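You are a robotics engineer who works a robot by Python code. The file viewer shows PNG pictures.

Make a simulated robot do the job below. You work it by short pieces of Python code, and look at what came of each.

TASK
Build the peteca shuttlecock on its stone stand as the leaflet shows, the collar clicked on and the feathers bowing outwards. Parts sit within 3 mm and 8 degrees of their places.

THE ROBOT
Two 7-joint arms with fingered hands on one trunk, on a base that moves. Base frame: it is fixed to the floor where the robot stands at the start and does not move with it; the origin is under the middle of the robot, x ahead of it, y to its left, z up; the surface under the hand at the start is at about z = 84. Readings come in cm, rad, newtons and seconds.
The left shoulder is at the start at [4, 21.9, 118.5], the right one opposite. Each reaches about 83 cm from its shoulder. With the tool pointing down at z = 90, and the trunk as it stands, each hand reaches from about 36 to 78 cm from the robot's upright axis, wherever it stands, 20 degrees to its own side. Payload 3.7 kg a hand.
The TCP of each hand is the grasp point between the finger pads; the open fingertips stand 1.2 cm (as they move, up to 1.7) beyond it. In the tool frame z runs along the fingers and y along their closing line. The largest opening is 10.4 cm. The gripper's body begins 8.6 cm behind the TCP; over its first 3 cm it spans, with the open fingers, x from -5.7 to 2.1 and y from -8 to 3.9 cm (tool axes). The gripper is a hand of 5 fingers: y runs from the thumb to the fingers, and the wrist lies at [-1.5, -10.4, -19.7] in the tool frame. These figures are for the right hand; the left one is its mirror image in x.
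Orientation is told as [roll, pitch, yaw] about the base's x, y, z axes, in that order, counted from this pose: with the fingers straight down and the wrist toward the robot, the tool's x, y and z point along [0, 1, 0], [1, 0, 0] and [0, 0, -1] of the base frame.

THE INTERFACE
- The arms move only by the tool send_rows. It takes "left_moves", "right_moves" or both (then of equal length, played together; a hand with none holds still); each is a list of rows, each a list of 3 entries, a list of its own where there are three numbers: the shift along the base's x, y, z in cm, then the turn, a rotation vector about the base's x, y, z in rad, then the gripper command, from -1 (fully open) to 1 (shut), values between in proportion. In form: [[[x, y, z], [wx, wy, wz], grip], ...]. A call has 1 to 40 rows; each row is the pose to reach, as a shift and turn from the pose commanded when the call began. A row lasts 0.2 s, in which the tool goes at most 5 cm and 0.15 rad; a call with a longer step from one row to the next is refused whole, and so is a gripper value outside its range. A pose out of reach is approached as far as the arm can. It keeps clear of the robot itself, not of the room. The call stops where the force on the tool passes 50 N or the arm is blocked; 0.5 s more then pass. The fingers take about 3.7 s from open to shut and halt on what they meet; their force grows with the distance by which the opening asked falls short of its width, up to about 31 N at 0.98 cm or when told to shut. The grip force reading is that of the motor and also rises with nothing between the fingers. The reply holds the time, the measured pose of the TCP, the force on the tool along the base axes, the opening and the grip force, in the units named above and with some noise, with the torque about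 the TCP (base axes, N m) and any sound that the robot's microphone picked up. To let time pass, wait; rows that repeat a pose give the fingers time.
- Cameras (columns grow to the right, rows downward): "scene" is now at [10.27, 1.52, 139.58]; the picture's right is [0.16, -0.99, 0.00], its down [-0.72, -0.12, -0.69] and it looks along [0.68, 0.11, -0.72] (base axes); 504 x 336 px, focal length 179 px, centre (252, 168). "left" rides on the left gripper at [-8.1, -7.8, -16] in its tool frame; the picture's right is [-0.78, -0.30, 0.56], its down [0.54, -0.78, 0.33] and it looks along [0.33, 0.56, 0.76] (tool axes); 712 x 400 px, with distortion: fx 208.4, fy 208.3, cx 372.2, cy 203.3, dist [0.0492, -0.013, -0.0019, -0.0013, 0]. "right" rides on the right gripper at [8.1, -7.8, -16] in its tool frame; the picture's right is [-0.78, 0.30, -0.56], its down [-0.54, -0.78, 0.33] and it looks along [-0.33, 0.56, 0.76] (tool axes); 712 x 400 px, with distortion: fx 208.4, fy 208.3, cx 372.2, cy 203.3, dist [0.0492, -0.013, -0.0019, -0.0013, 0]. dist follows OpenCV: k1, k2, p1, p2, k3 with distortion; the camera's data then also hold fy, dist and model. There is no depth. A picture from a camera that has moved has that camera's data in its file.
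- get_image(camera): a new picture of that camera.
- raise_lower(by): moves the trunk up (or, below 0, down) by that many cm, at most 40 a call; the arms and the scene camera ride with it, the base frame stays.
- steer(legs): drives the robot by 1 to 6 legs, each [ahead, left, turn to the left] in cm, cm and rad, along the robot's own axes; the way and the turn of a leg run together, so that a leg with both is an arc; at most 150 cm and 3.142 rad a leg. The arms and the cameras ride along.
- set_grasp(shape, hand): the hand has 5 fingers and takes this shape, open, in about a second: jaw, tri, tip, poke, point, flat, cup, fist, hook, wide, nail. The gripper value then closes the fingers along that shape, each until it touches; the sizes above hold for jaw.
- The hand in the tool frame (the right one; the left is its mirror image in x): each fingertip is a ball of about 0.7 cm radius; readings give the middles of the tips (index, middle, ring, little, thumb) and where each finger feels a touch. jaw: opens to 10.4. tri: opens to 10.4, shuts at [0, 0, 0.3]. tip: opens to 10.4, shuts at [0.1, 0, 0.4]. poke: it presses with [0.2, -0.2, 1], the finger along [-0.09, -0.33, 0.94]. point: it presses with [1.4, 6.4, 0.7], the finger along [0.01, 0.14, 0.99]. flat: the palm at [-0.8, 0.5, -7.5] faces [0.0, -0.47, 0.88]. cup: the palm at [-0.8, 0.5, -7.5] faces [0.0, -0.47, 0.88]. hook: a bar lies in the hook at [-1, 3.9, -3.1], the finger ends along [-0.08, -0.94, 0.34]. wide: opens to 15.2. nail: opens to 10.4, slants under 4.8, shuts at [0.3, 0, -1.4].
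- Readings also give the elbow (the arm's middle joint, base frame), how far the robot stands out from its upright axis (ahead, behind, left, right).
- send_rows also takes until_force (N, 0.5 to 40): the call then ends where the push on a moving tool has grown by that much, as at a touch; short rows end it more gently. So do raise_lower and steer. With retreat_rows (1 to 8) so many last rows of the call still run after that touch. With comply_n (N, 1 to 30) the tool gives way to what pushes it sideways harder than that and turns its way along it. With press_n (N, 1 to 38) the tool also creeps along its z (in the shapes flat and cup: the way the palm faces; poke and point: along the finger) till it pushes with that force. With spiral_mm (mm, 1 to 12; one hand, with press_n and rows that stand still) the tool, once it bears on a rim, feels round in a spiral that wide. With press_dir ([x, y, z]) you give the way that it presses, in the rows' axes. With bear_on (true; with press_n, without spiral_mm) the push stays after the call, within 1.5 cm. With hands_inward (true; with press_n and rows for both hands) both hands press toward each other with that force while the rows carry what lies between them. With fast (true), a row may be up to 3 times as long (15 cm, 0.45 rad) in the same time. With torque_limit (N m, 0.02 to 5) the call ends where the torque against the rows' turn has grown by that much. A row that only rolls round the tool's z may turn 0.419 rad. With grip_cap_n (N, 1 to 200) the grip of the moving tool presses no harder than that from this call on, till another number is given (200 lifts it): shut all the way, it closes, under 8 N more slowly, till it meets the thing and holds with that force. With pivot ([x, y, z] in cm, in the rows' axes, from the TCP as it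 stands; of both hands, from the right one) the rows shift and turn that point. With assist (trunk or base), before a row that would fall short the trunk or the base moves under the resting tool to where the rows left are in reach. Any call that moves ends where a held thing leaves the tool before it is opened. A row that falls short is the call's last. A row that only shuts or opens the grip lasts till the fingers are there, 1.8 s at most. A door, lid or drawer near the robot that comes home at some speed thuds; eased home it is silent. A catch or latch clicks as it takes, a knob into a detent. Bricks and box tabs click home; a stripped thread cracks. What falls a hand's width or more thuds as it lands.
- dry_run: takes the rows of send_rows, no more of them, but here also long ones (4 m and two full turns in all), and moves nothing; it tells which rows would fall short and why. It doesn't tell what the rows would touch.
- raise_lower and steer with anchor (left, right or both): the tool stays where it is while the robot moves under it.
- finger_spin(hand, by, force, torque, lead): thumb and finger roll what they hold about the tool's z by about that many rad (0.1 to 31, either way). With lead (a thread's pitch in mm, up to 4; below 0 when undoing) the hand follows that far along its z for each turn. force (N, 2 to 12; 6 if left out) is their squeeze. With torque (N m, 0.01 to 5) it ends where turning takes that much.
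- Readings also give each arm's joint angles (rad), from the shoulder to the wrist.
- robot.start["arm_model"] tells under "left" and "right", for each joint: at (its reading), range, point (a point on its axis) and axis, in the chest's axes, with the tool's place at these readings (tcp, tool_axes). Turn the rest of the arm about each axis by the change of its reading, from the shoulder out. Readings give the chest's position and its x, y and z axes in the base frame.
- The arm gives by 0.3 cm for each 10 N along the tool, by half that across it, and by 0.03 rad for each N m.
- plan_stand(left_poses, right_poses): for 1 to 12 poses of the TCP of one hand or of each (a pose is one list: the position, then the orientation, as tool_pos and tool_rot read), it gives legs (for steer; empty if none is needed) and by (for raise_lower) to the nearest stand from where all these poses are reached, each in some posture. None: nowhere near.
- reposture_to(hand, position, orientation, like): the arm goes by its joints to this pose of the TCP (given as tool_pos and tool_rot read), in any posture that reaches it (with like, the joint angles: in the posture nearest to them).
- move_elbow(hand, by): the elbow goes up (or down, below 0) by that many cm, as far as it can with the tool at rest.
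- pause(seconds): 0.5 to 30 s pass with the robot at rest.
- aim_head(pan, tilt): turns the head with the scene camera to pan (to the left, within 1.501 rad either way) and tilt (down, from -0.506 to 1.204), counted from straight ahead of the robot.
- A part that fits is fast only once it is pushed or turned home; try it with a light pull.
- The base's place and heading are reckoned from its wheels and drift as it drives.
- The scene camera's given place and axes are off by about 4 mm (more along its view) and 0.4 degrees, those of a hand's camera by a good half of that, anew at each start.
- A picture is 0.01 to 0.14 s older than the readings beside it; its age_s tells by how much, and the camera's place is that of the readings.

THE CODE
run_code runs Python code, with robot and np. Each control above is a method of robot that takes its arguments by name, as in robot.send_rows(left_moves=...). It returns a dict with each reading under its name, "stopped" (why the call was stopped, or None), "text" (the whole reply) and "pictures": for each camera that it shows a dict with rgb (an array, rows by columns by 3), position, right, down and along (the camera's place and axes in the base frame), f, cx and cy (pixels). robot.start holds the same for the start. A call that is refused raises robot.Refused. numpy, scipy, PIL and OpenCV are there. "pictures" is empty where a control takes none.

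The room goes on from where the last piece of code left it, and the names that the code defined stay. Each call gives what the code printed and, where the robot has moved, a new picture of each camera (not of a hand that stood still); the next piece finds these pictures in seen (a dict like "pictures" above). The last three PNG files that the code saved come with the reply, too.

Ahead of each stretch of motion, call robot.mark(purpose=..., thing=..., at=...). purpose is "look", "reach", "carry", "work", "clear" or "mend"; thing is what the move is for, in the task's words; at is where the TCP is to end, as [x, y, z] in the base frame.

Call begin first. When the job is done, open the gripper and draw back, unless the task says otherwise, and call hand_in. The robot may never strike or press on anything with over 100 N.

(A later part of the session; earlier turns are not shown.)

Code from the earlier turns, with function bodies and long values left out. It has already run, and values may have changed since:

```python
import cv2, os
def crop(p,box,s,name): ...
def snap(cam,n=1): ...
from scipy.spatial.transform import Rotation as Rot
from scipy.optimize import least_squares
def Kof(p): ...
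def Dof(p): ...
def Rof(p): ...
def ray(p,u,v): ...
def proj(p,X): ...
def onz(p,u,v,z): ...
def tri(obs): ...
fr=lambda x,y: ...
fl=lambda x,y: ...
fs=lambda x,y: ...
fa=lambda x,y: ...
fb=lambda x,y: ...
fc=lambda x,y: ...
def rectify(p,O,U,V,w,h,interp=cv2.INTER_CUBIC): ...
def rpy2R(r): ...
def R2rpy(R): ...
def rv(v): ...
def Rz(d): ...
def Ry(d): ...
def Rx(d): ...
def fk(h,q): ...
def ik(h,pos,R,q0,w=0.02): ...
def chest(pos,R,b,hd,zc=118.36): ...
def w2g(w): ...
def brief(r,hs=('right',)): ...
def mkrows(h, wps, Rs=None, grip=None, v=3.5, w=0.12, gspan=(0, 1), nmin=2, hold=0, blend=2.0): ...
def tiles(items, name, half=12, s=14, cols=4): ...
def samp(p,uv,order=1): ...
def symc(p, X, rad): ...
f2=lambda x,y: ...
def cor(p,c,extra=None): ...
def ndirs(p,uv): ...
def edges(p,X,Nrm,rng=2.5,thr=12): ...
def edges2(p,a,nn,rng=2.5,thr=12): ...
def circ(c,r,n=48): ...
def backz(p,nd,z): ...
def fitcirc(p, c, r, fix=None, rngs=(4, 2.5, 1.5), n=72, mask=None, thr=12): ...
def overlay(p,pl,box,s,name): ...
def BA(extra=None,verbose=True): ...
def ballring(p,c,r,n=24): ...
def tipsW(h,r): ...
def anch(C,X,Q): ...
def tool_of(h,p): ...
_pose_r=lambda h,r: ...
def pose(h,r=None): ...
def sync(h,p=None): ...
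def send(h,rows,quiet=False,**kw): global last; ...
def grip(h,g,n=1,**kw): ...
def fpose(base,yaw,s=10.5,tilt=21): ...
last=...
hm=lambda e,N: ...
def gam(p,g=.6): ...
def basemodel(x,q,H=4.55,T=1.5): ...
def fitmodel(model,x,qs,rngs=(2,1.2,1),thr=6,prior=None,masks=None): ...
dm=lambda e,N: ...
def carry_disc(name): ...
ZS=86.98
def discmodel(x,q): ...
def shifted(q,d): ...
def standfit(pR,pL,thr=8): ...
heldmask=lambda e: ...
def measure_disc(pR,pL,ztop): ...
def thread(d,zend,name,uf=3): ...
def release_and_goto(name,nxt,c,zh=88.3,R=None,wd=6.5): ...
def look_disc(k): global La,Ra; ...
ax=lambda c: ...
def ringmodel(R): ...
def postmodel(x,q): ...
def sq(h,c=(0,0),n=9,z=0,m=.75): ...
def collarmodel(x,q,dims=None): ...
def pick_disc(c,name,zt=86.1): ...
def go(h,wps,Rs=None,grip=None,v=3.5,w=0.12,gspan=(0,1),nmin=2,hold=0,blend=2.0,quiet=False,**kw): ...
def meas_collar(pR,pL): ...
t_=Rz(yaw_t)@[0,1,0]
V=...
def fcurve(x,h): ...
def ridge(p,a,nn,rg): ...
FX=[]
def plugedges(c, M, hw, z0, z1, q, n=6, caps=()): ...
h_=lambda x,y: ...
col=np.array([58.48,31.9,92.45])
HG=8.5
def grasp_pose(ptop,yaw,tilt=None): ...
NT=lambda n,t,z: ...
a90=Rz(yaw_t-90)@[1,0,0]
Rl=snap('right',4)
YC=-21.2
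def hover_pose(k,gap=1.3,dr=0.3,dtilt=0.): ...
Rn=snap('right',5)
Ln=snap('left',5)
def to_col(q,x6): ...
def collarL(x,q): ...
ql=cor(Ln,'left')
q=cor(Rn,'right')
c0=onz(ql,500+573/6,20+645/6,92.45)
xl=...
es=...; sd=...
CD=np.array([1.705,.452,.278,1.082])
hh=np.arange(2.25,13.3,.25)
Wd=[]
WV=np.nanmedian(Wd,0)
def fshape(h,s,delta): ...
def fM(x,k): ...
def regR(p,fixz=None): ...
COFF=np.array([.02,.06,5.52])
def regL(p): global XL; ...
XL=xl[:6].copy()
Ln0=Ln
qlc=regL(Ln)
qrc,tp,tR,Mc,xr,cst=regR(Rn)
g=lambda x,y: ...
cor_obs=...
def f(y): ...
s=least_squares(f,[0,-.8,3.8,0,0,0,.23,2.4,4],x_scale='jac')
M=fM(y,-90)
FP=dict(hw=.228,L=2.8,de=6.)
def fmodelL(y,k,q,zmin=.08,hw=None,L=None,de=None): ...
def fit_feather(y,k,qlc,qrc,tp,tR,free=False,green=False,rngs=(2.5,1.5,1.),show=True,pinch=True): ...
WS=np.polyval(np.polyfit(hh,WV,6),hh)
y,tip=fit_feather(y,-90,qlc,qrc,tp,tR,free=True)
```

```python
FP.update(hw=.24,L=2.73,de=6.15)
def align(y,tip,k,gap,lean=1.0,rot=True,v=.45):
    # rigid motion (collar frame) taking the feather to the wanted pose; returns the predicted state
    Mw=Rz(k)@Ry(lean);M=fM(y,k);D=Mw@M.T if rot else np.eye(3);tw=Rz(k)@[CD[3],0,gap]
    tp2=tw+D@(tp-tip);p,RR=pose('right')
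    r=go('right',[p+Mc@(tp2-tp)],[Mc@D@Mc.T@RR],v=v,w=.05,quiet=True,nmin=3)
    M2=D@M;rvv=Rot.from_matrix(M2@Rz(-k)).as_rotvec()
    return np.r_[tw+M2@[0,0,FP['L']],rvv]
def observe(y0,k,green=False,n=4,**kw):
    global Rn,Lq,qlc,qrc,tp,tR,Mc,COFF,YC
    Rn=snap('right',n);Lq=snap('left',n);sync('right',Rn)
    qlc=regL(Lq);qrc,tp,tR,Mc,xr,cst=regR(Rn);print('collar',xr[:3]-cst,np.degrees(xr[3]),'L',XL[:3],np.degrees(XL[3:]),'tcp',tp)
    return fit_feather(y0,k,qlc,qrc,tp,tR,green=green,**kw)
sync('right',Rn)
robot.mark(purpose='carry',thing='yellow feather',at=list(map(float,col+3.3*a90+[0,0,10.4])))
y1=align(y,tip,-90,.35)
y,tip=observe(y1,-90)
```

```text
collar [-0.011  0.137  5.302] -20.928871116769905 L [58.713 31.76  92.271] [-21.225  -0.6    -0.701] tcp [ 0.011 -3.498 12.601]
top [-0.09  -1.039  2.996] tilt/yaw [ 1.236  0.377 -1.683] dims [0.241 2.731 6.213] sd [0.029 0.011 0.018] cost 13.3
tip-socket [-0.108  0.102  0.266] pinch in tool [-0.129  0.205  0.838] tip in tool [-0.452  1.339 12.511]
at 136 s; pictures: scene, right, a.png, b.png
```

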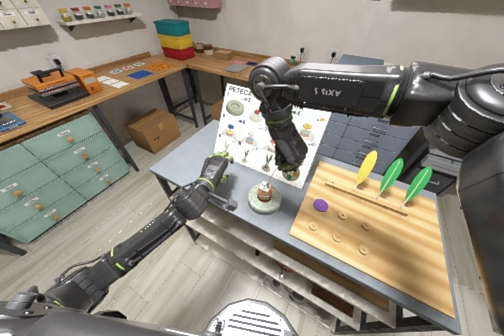

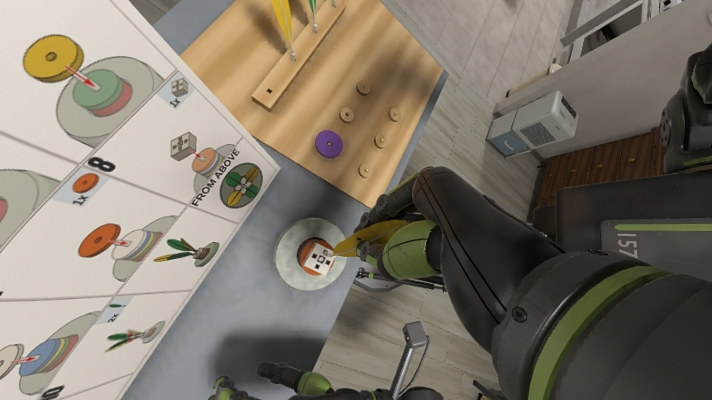

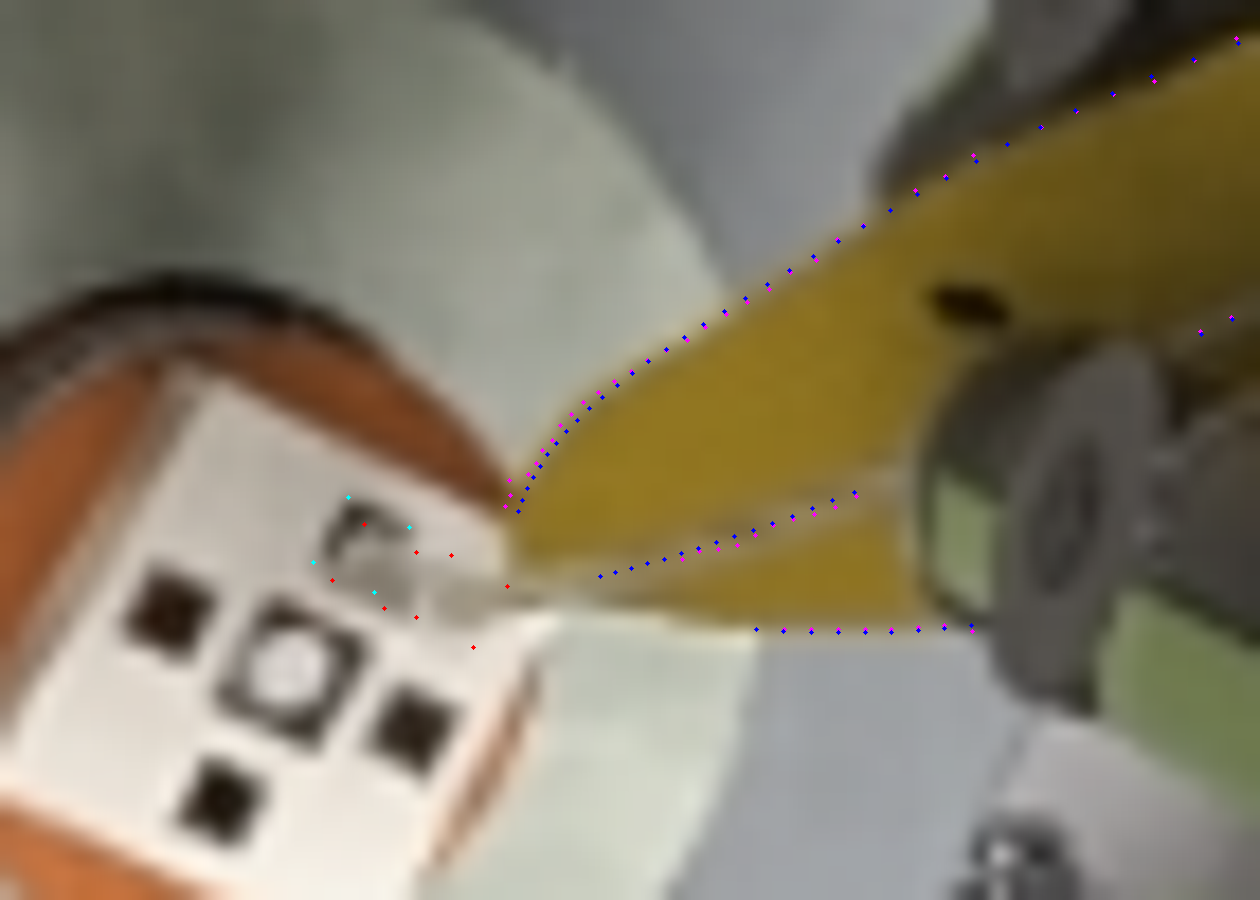

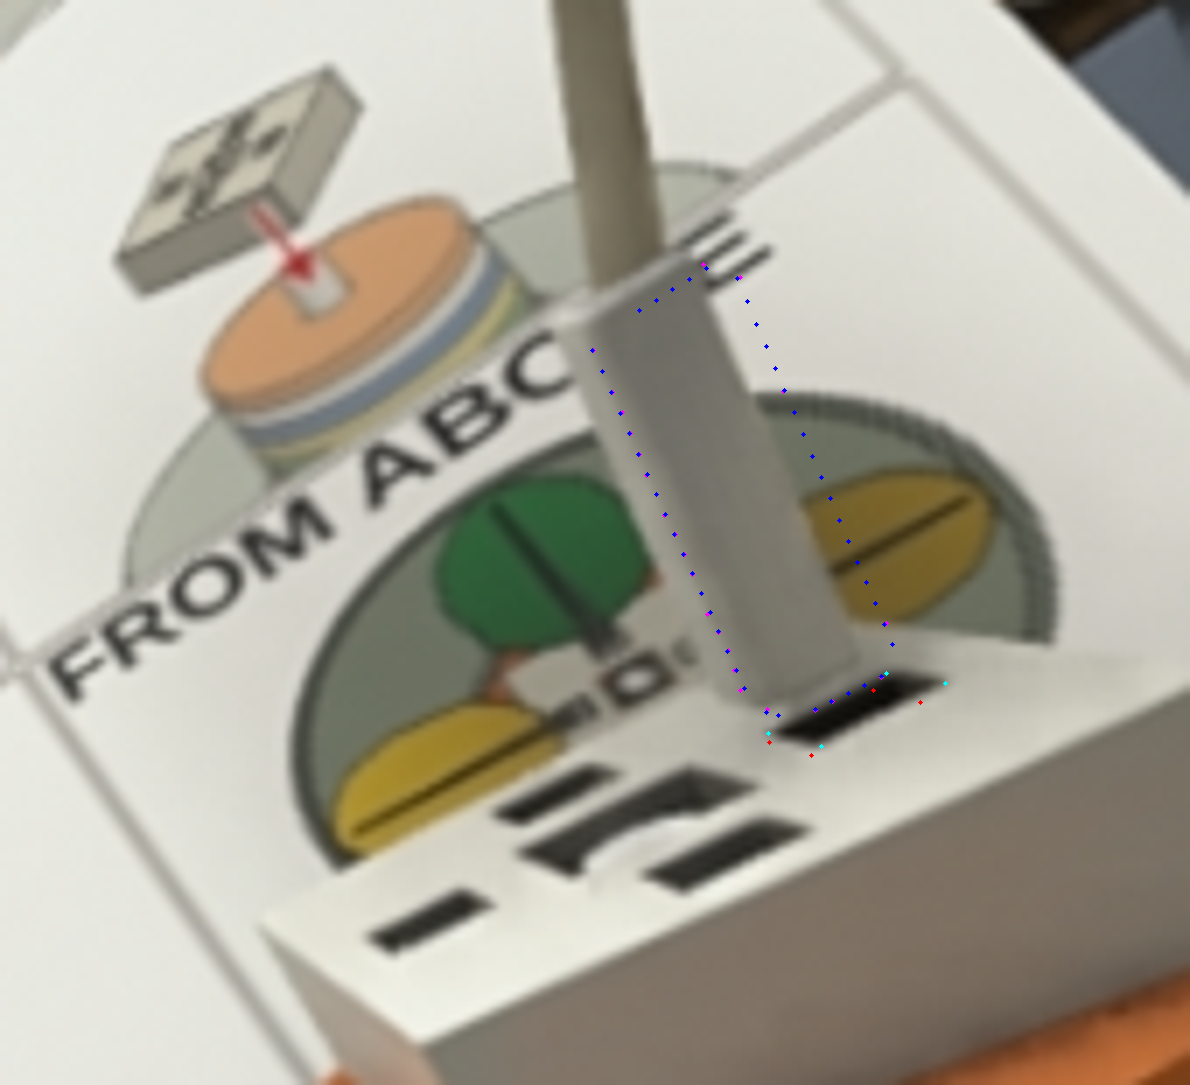

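```python
XL0=np.array([58.69,31.785,92.28,np.radians(-21.23),-.012,-.0125])
def regL(p):
    global XL
    ql=cor(dict(p,**{a:Ln0[a] for a in('position','right','down','along')}),'left');d=XL0[:3]-ql['position'];d/=np.linalg.norm(d)
    XL,es,sd=fitmodel(collarL,XL,[ql],rngs=(3,2,1.2),thr=12,prior=lambda y:np.r_[(y[4:6]-XL0[4:6])/.002,(y[:3]-XL0[:3])@d/.03]);return to_col(ql,XL)[0]
def regR(p):
    q=cor(p,'right');pp,RR=tool_of('right',p)
    c,r,e,m=fitcirc(q,[58.47,31.87,ZS],5.7,fix='r',rngs=(3,2,1.2),mask=lambda e,N:(e[:,0]<338),thr=8)
    zc=.7*92.43+.3*(c[2]+5.52);c0=onz(q,*proj(q,c+COFF)[0],zc)
    mod=lambda x,q:collarmodel(np.r_[x[:2],zc,x[2],0,0],q)
    x,es,sd=fitmodel(mod,[*c0[:2],XL[3]],[q],rngs=(2,1.2,1),thr=15);xr=np.r_[x[:2],zc,x[2],0,0]
    qc,M=to_col(q,xr);return qc,M.T@(pp-xr[:3]),M.T@RR,M,xr,c
def coarseL(y,k,q,R=14):
    X,T=fmodelL(y,k,q);M=fM(y,k);Mk=M@Rz(-k);z=np.linspace(-.15,-FP['L']+.15,12)
    X=np.vstack([X,np.c_[-FP['hw']+0*z,FP['hw']+0*z,z]@Mk.T+y[:3]]);T=np.vstack([T,np.tile(M[:,2],(12,1))]);m=X[:,2]>.05;X=X[m];T=T[m]
    a=proj(q,X);tt=proj(q,X+.01*T)-a;tt/=np.linalg.norm(tt,axis=1)[:,None];nn=np.c_[tt[:,1],-tt[:,0]]
    o=np.array([(u,v) for u in np.arange(-R,R+.1,.5) for v in np.arange(-R,R+.1,.5)]);uv=a[None]+o[:,None]
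    gsc=np.minimum(np.linalg.norm(samp(q,uv+.8*nn)-samp(q,uv-.8*nn),axis=-1),25).mean(1);b=o[np.argmax(gsc)]
    c=X.mean(0);oo,d=ray(q,*(proj(q,c)[0]+b));y=np.array(y,float);y[:3]+=oo+d*np.linalg.norm(c-oo)-c;print('coarse',b,gsc.max().round(1));return y
def analyse(y0,k,green=False,R=14,**kw):
    global qlc,qrc,tp,tR,Mc
    qlc=regL(Lq);qrc,tp,tR,Mc,xr,cst=regR(Rn);print('collar',xr[:3]-cst,np.degrees(xr[3]),'L',XL[:3],np.degrees(XL[3:]),'tcp',tp)
    y0=np.array(y0[:6],float)
    if R: y0=coarseL(y0,k,qlc,R)
    return fit_feather(y0,k,qlc,qrc,tp,tR,green=green,rngs=(2,1.5,1.2,1.),**kw)
def observe(y0,k,green=False,n=4,**kw):
    global Rn,Lq
    Rn=snap('right',n);Lq=snap('left',n);sync('right',Rn);return analyse(y0,k,green,**kw)
y,tip=analyse(y1,-90)
```

```text
collar [0.056 0.098 5.605] -20.870980698817565 L [58.702 31.767 92.276] [-21.241  -0.622  -0.687] tcp [-0.07  -3.486 12.299]
coarse [-6.  3.] 22.2
top [ 0.026 -0.954  3.084] tilt/yaw [ 1.049 -0.136  0.087] dims [0.242 2.73  6.102] sd [0.024 0.009 0.009] cost 10.8
tip-socket [0.032 0.178 0.354] pinch in tool [0.064 0.004 0.495] tip in tool [-0.228  1.157 12.164]
at 136 s; pictures: a.png, b.png
```

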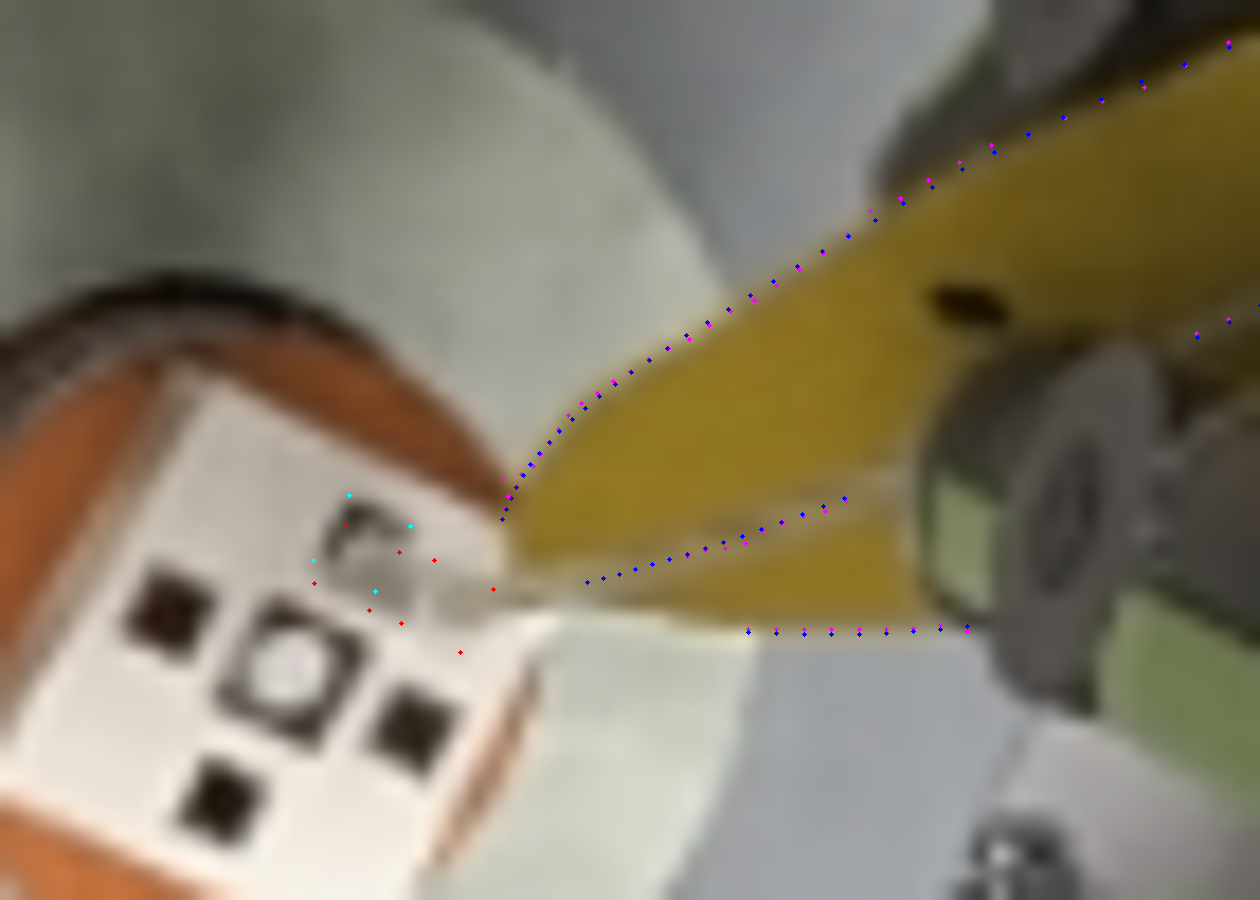

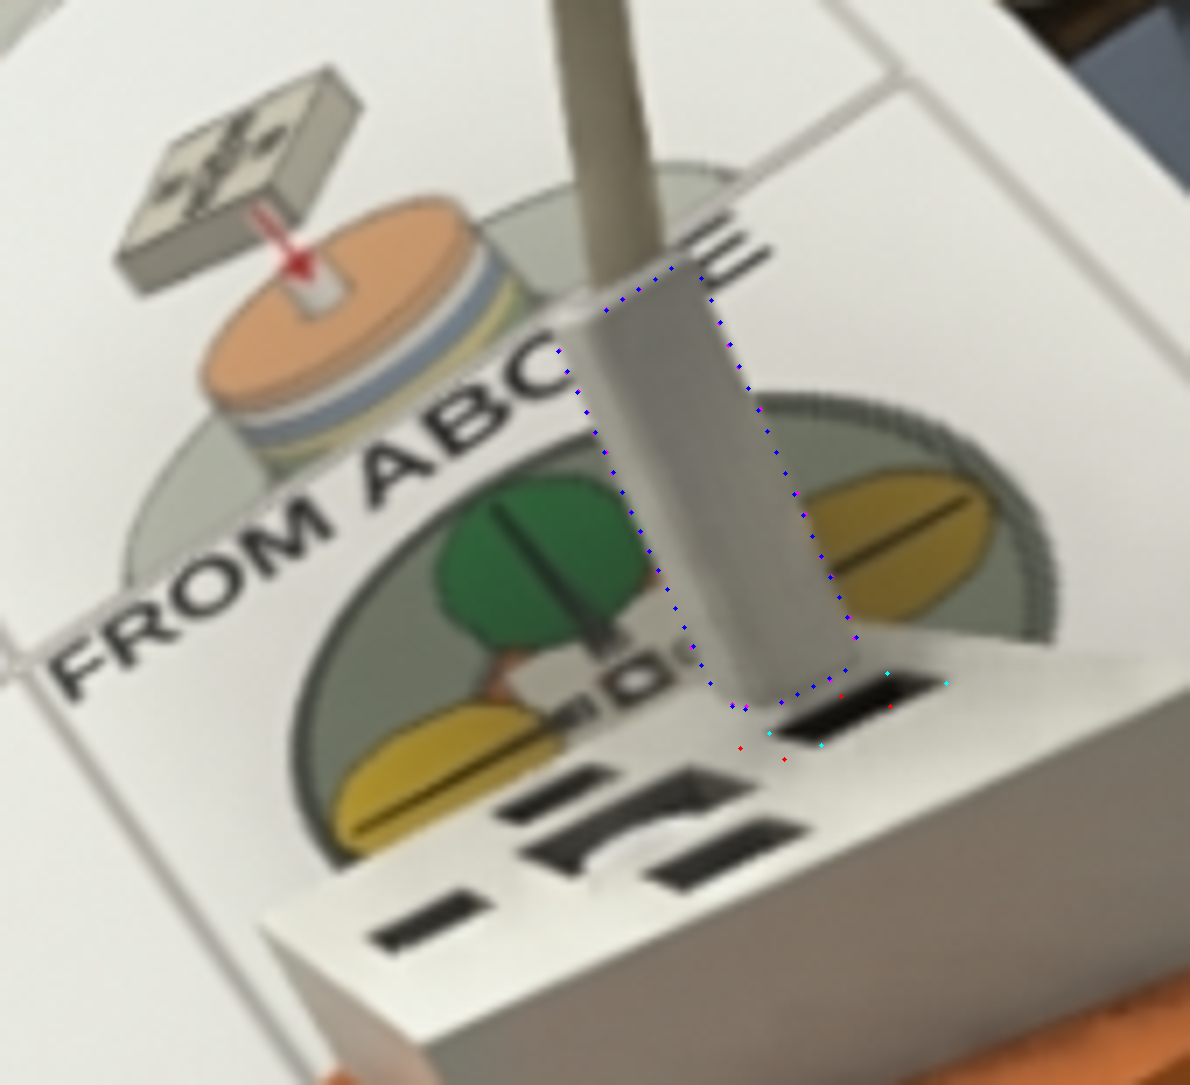

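```python
y1=align(y,tip,-90,.13,rot=False)
y,tip=observe(y1,-90,R=6)
```

```text
collar [0.028 0.106 5.468] -21.290147297260976 L [58.699 31.773 92.278] [-21.268  -0.629  -0.709] tcp [-0.005 -3.716 12.258]
coarse [-6.   1.5] 20.6
top [ 0.047 -0.992  2.991] tilt/yaw [ 2.183 -0.584  1.273] dims [0.242 2.8   6.068] sd [0.026 0.009 0.009] cost 13.4
tip-socket [0.075 0.196 0.193] pinch in tool [-0.003  0.023  0.594] tip in tool [-0.231  0.96  12.353]
at 137 s; pictures: scene, a.png, b.png
```

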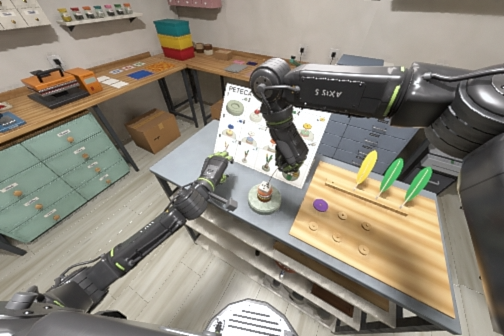

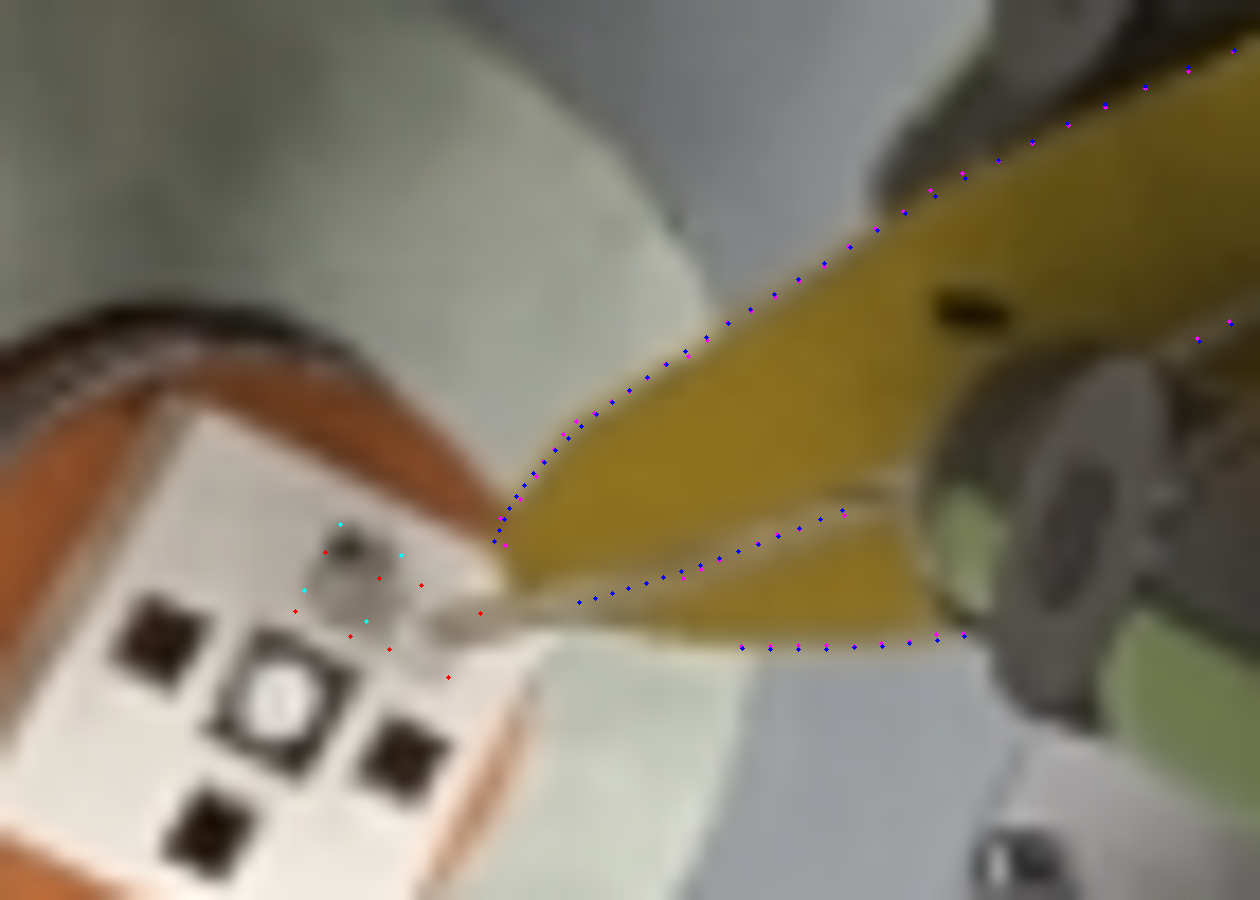

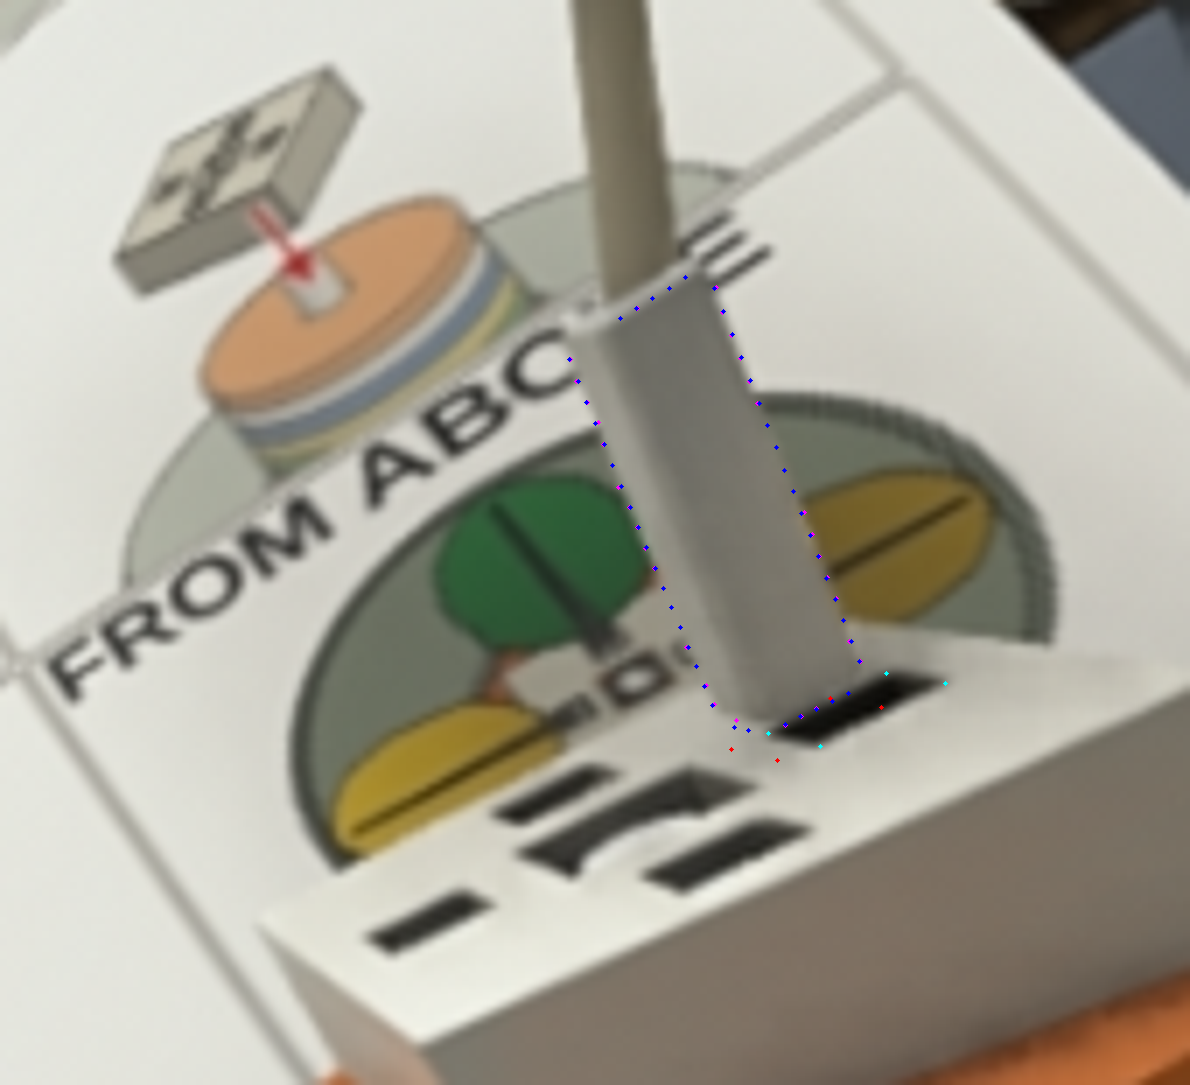

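```python
import time
brief(last)
def trackL(pa,pb,box=(575,15,605,50)):
    a=cv2.cvtColor(pa['rgb'],cv2.COLOR_RGB2GRAY).astype(float);b=cv2.cvtColor(pb['rgb'],cv2.COLOR_RGB2GRAY).astype(float)
    def cen(im):
        s=im[box[1]:box[3],box[0]:box[2]];w=np.clip(s.max()-s-20,0,None);return (w.sum(0)@np.arange(s.shape[1]))/w.sum()
    return cen(b)-cen(a)
for i in range(4):
    time.sleep(.6);print(round(trackL(Lq,snap('left',1)),2))
r=robot.pause(seconds=.5);last=r;brief(r);print(round(trackL(Lq,snap('left',2)),2))
```

```text
clock: 137.3
right_tool_pos: [57.08, 28.52, 104.61]
right_tool_rot: [0.021, 0.306, -1.953]
right_ft_force: [0.2, -0.4, -0.2]
right_torque: [0.01, 0.0, 0.01]
right_width: 0.0
right_grasp_force: 7.2
right_fingertips: [[0.88, 0.57, 0.37], [-0.75, 0.71, 0.41], [-2.5, -0.47, -6.43], [-3.75, -0.58, -7.15], [0.1, -0.67, 0.24]]
right_touch: [[0.9, 0.08, 0.37], [-0.75, 0.1, 0.36], -, -, [0.12, -0.08, 0.29]]
right_joint angles: [1.904, 0.117, -1.766, 1.405, -1.22, 1.819, 0.058]
right joints allow a turn about the tool's z of: [3.316, -2.967]
-0.05
-0.05
-0.05
-0.04
clock: 137.8
right_tool_pos: [57.08, 28.51, 104.61]
right_tool_rot: [0.021, 0.306, -1.953]
right_ft_force: [-0.5, -0.2, -0.1]
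right_mean force: [0.23, -0.32, -0.34]
right_torque: [0.0, 0.01, 0.02]
right_width: 0.0
right_grasp_force: 7.3
right_fingertips: [[0.88, 0.57, 0.37], [-0.75, 0.71, 0.41], [-2.5, -0.47, -6.43], [-3.75, -0.58, -7.15], [0.1, -0.67, 0.24]]
right_touch: [[0.91, 0.12, 0.4], [-0.85, 0.12, 0.41], -, -, [0.16, -0.12, 0.31]]
right_joint angles: [1.906, 0.117, -1.766, 1.403, -1.22, 1.819, 0.058]
-0.42
at 138 s; pictures: scene
```

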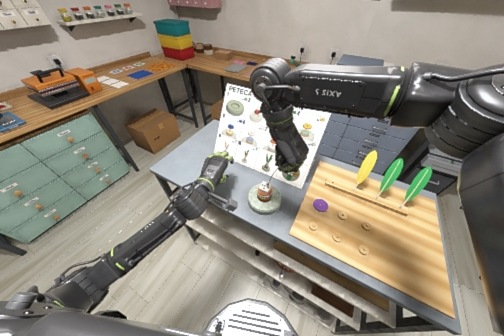

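```python
y,tip=observe(y,-90,R=3,show=False)
y1=align(y,tip,-90,.15,rot=False)
y,tip=observe(y1,-90,R=6);print(last['right_fingertips'],last['right_grasp_force'])
```

```text
collar [0.031 0.101 5.478] -21.46220771418339 L [58.695 31.773 92.283] [-21.138  -0.651  -0.696] tcp [ 0.044 -3.72  12.272]
coarse [-0.5  0.5] 22.2
top [ 0.07  -0.985  2.911] tilt/yaw [ 2.18  -0.57   1.264] dims [0.242 2.73  6.034] sd [0.025 0.009 0.017] cost 11.7
tip-socket [0.097 0.201 0.183] pinch in tool [-0.029  0.046  0.686] tip in tool [-0.251  0.958 12.379]
collar [0.049 0.109 5.474] -21.089501936620863 L [58.696 31.782 92.284] [-21.252  -0.663  -0.724] tcp [-0.032 -3.843 12.144]
coarse [-3.5  0. ] 22.7
top [ 0.036 -1.121  2.935] tilt/yaw [ 2.044 -0.484  1.402] dims [0.242 2.731 6.077] sd [0.021 0.008 0.01 ] cost 11.2
tip-socket [0.059 0.059 0.206] pinch in tool [ 0.035 -0.018  0.54 ] tip in tool [-0.209  0.92  12.23 ]
[[0.88, 0.57, 0.37], [-0.75, 0.71, 0.41], [-2.5, -0.47, -6.43], [-3.75, -0.58, -7.15], [0.1, -0.67, 0.24]] 7.1
at 139 s; pictures: scene, a.png, b.png
```

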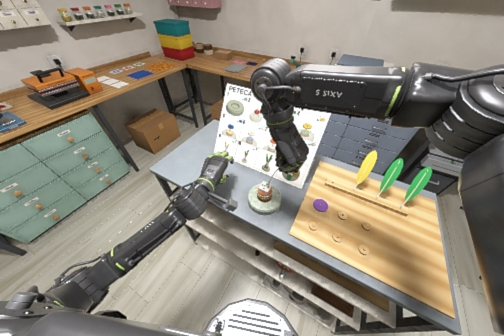

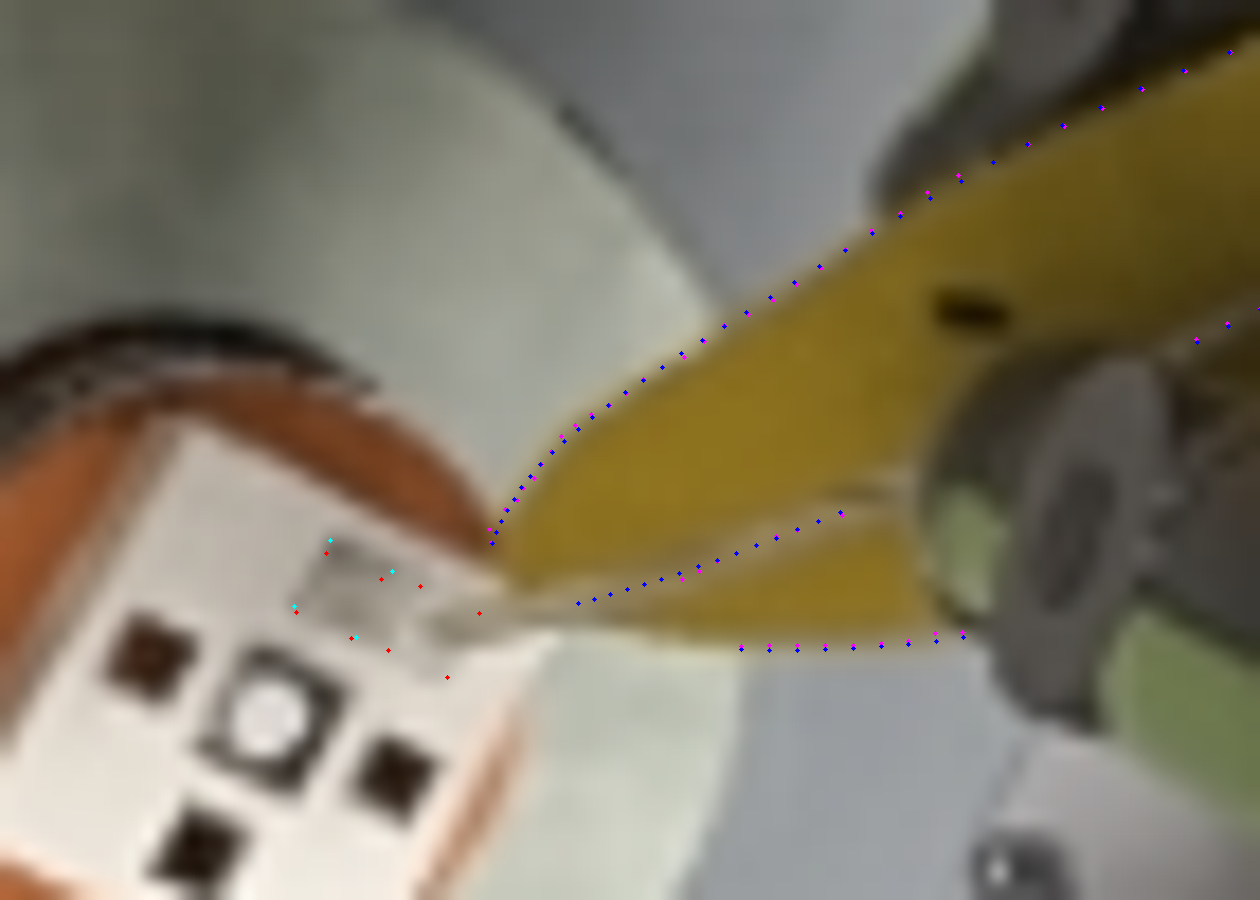

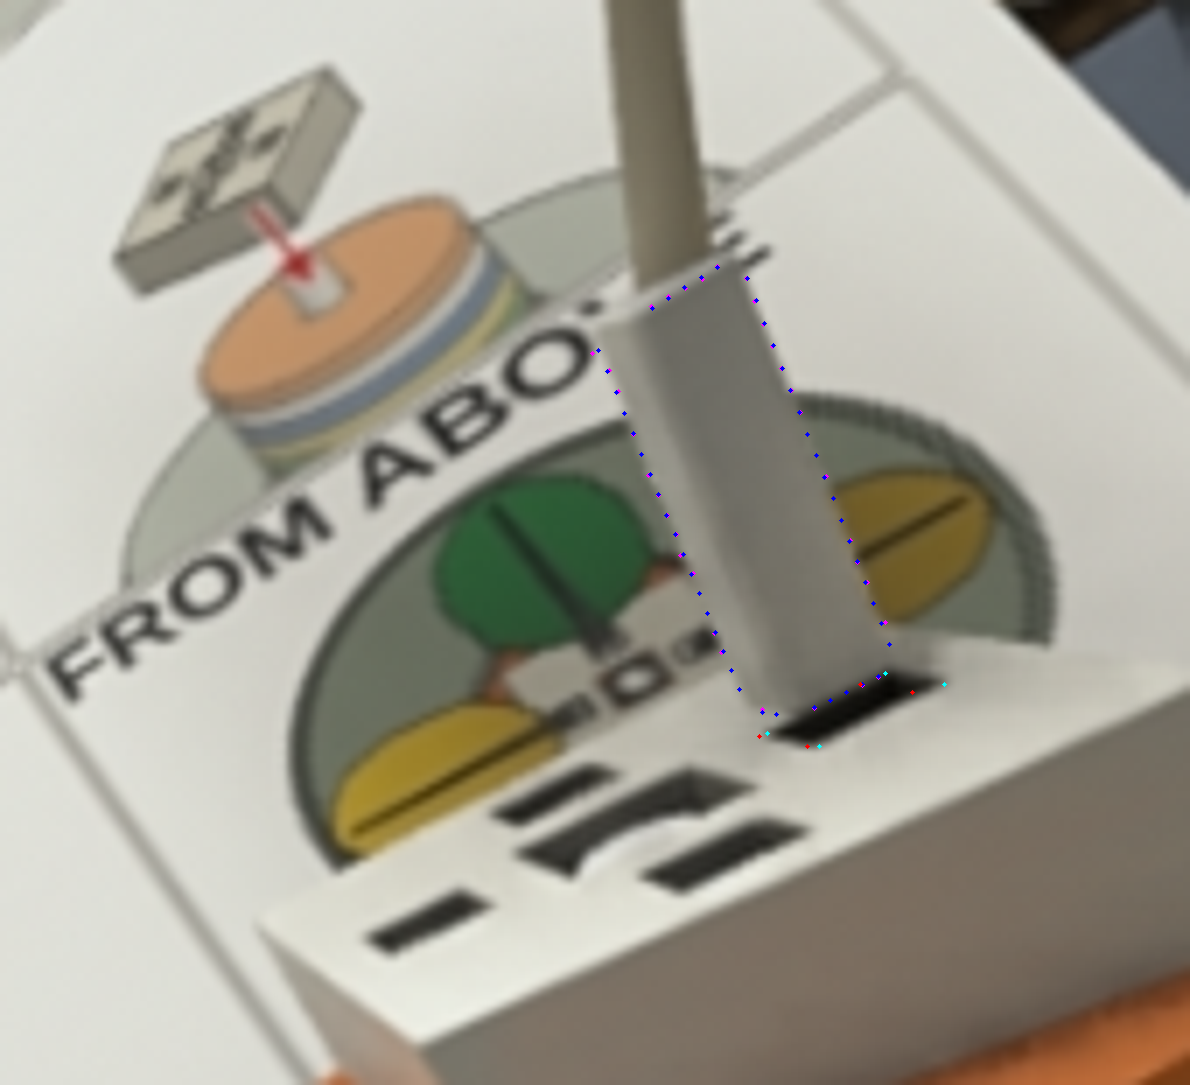

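```python
def fitR_only(p,y,k,green=False):
    # the picture p treated as if taken from the present camera pose (feather in hand only)
    q=dict(qrc,rgb=p['rgb']);y=np.array(y[:6]);y0=y.copy();hr=np.r_[np.arange(2.6,6.3,.25),np.arange(9.5,12.3,.25)];m1=(hh>2.9)&(hh<12.6);m2=(hh>3.2)&(hh<5.4)
    def pts(y):
        M=fM(y,k);F=lambda h,s:y[:3]+fshape(h,s,FP['de'])@M.T
        return [F(hr,0),F(hh[m1],WS[m1]),F(hh[m2],-WS[m2])]
    for rg in (4,3,2,1.2,1):
        D=[]
        for j,X in enumerate(pts(y)):
            a=proj(q,X);tt=np.gradient(a,axis=0);tt/=np.linalg.norm(tt,axis=1)[:,None];nn=np.c_[tt[:,1],-tt[:,0]]
            if j==0:
                s=np.arange(-3,3.01,.125);b=samp(q,a[:,None]+s[None,:,None]*nn[:,None])[...,0 if green else 2];w=np.clip(b-(b.max(1)+b.min(1))[:,None]/2,0,None)
                e=a+nn*((w@s)/np.maximum(w.sum(1),1e-9))[:,None];ok=b.max(1)-np.maximum(b[:,0],b[:,-1])>8
            else: e,ok=edges2(q,a,nn,rg,8)
            D.append((e,nn,ok))
        f=lambda z:np.concatenate([(((proj(q,X)-e)*nn).sum(1))[ok]/.55 for X,(e,nn,ok) in zip(pts(z),D)]+[[(z[:3]-y0[:3])@tR[:,2]/.03,(z[5]-y0[5])/.03]])
        y=least_squares(f,y,loss='soft_l1',x_scale='jac').x
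    return y,q
yy,qq=fitR_only(Rl,y,-90);M=fM(yy,-90);print(tR.T@(yy[:3]+M@[0,0,-2.73]-tp))
cn=np.array([yy[:3]+M@[a*.24,b*.24,z] for a in(1,-1) for b in(1,-1) for z in(0,-2.73)])
overlay(Rl,[proj(qq,cn[0::2]),proj(qq,cn[1::2]),proj(qq,yy[:3]+fshape(hh,WS,FP['de'])@M.T)],(315,238,345,262),36,'a.png')
M=fM(y,-90);cn=np.array([y[:3]+M@[a*.24,b*.24,z] for a in(1,-1) for b in(1,-1) for z in(0,-2.73)])
sk=np.array([Rz(kk)@[CD[3]+a*CD[2],b*CD[2],0] for a in(1,-1) for b in(1,-1) for kk in(0,90,180,270)])
overlay(Rn,[proj(qrc,cn[0::2]),proj(qrc,cn[1::2]),proj(qrc,sk)],(308,246,338,272),36,'b.png')
```

```text
[ 0.458  1.15  12.204]
at 139 s; pictures: a.png, b.png
```

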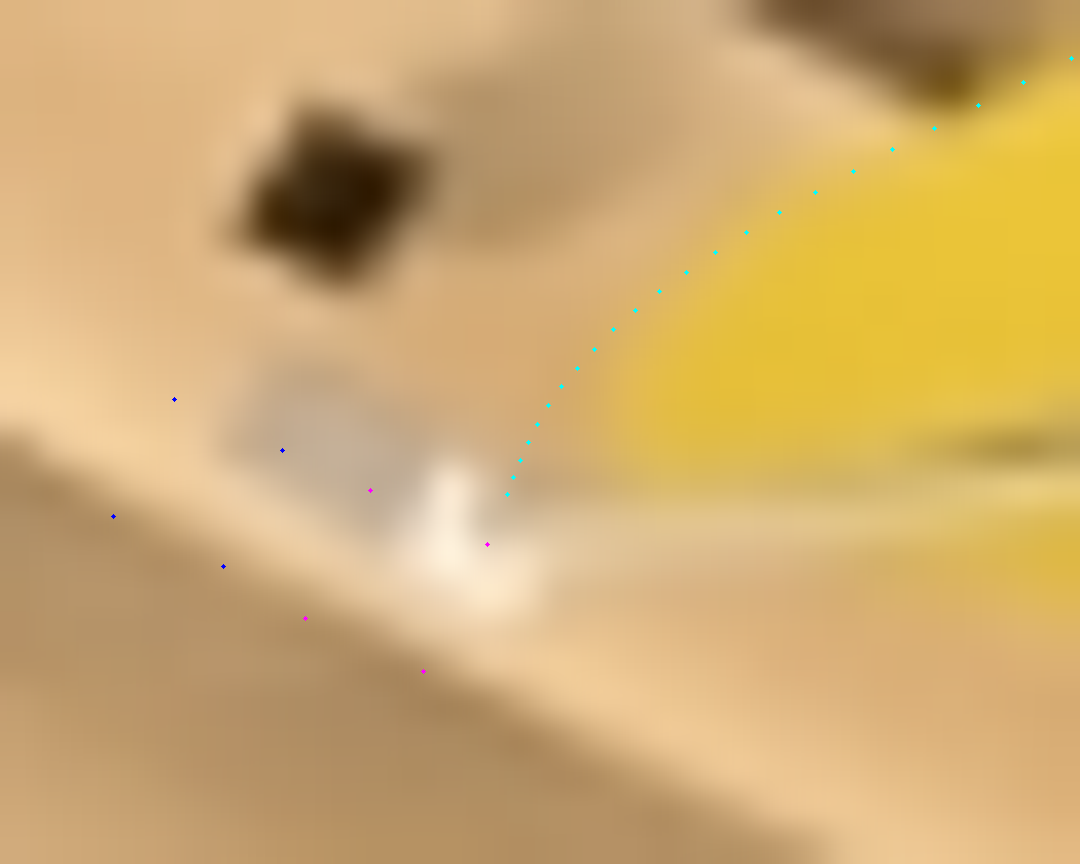

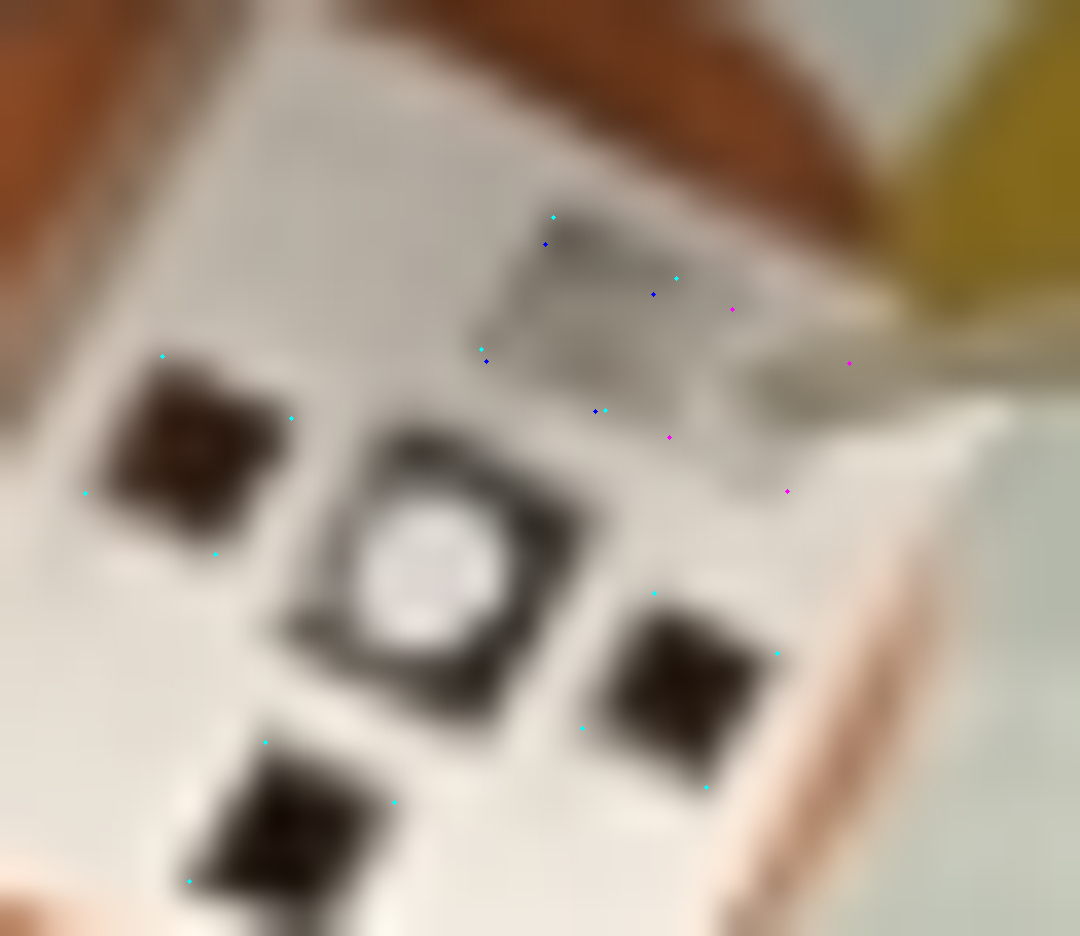

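```python
def enter(tip,k,depth=.4,gain=1.):
    d=Mc@((Rz(k)@[CD[3],0,0]-tip)*[gain,gain,0]);H=tip[2]+depth
    zs=[0,.04]+list(np.linspace(0,H,int(np.ceil(H/.15))+1)[1:])
    r=send('right',[[[float(d[0]),float(d[1]),-float(z)],[0,0,0],1.] for z in zs],quiet=True,until_force=2.5);print(r['right_ft_force'],r['right_grasp_force'])
    y1=np.array(y[:6]);y1[:3]+=Mc.T@d-[0,0,H];return y1
robot.mark(purpose='carry',thing='yellow feather',at=list(map(float,pose('right')[0]-[0,0,1.7])))
y1=enter(tip,-90)
y,tip=observe(y1,-90,R=12)
```

```text
[-0.8, -0.8, -0.2] 7.1
collar [0.064 0.088 5.599] -21.047983325490364 L [58.7   31.773 92.276] [-21.276  -0.602  -0.71 ] tcp [-0.14  -4.008 11.482]
coarse [ 0.5 -5. ] 22.9
top [-0.015 -1.252  2.481] tilt/yaw [ 2.383 -0.671  1.973] dims [0.243 2.73  6.118] sd [0.023 0.009 0.011] cost 10.0
tip-socket [ 0.016 -0.056 -0.247] pinch in tool [ 0.089 -0.067  0.353] tip in tool [-0.15   0.803 12.048]
at 140 s; pictures: scene, right, a.png, b.png
```

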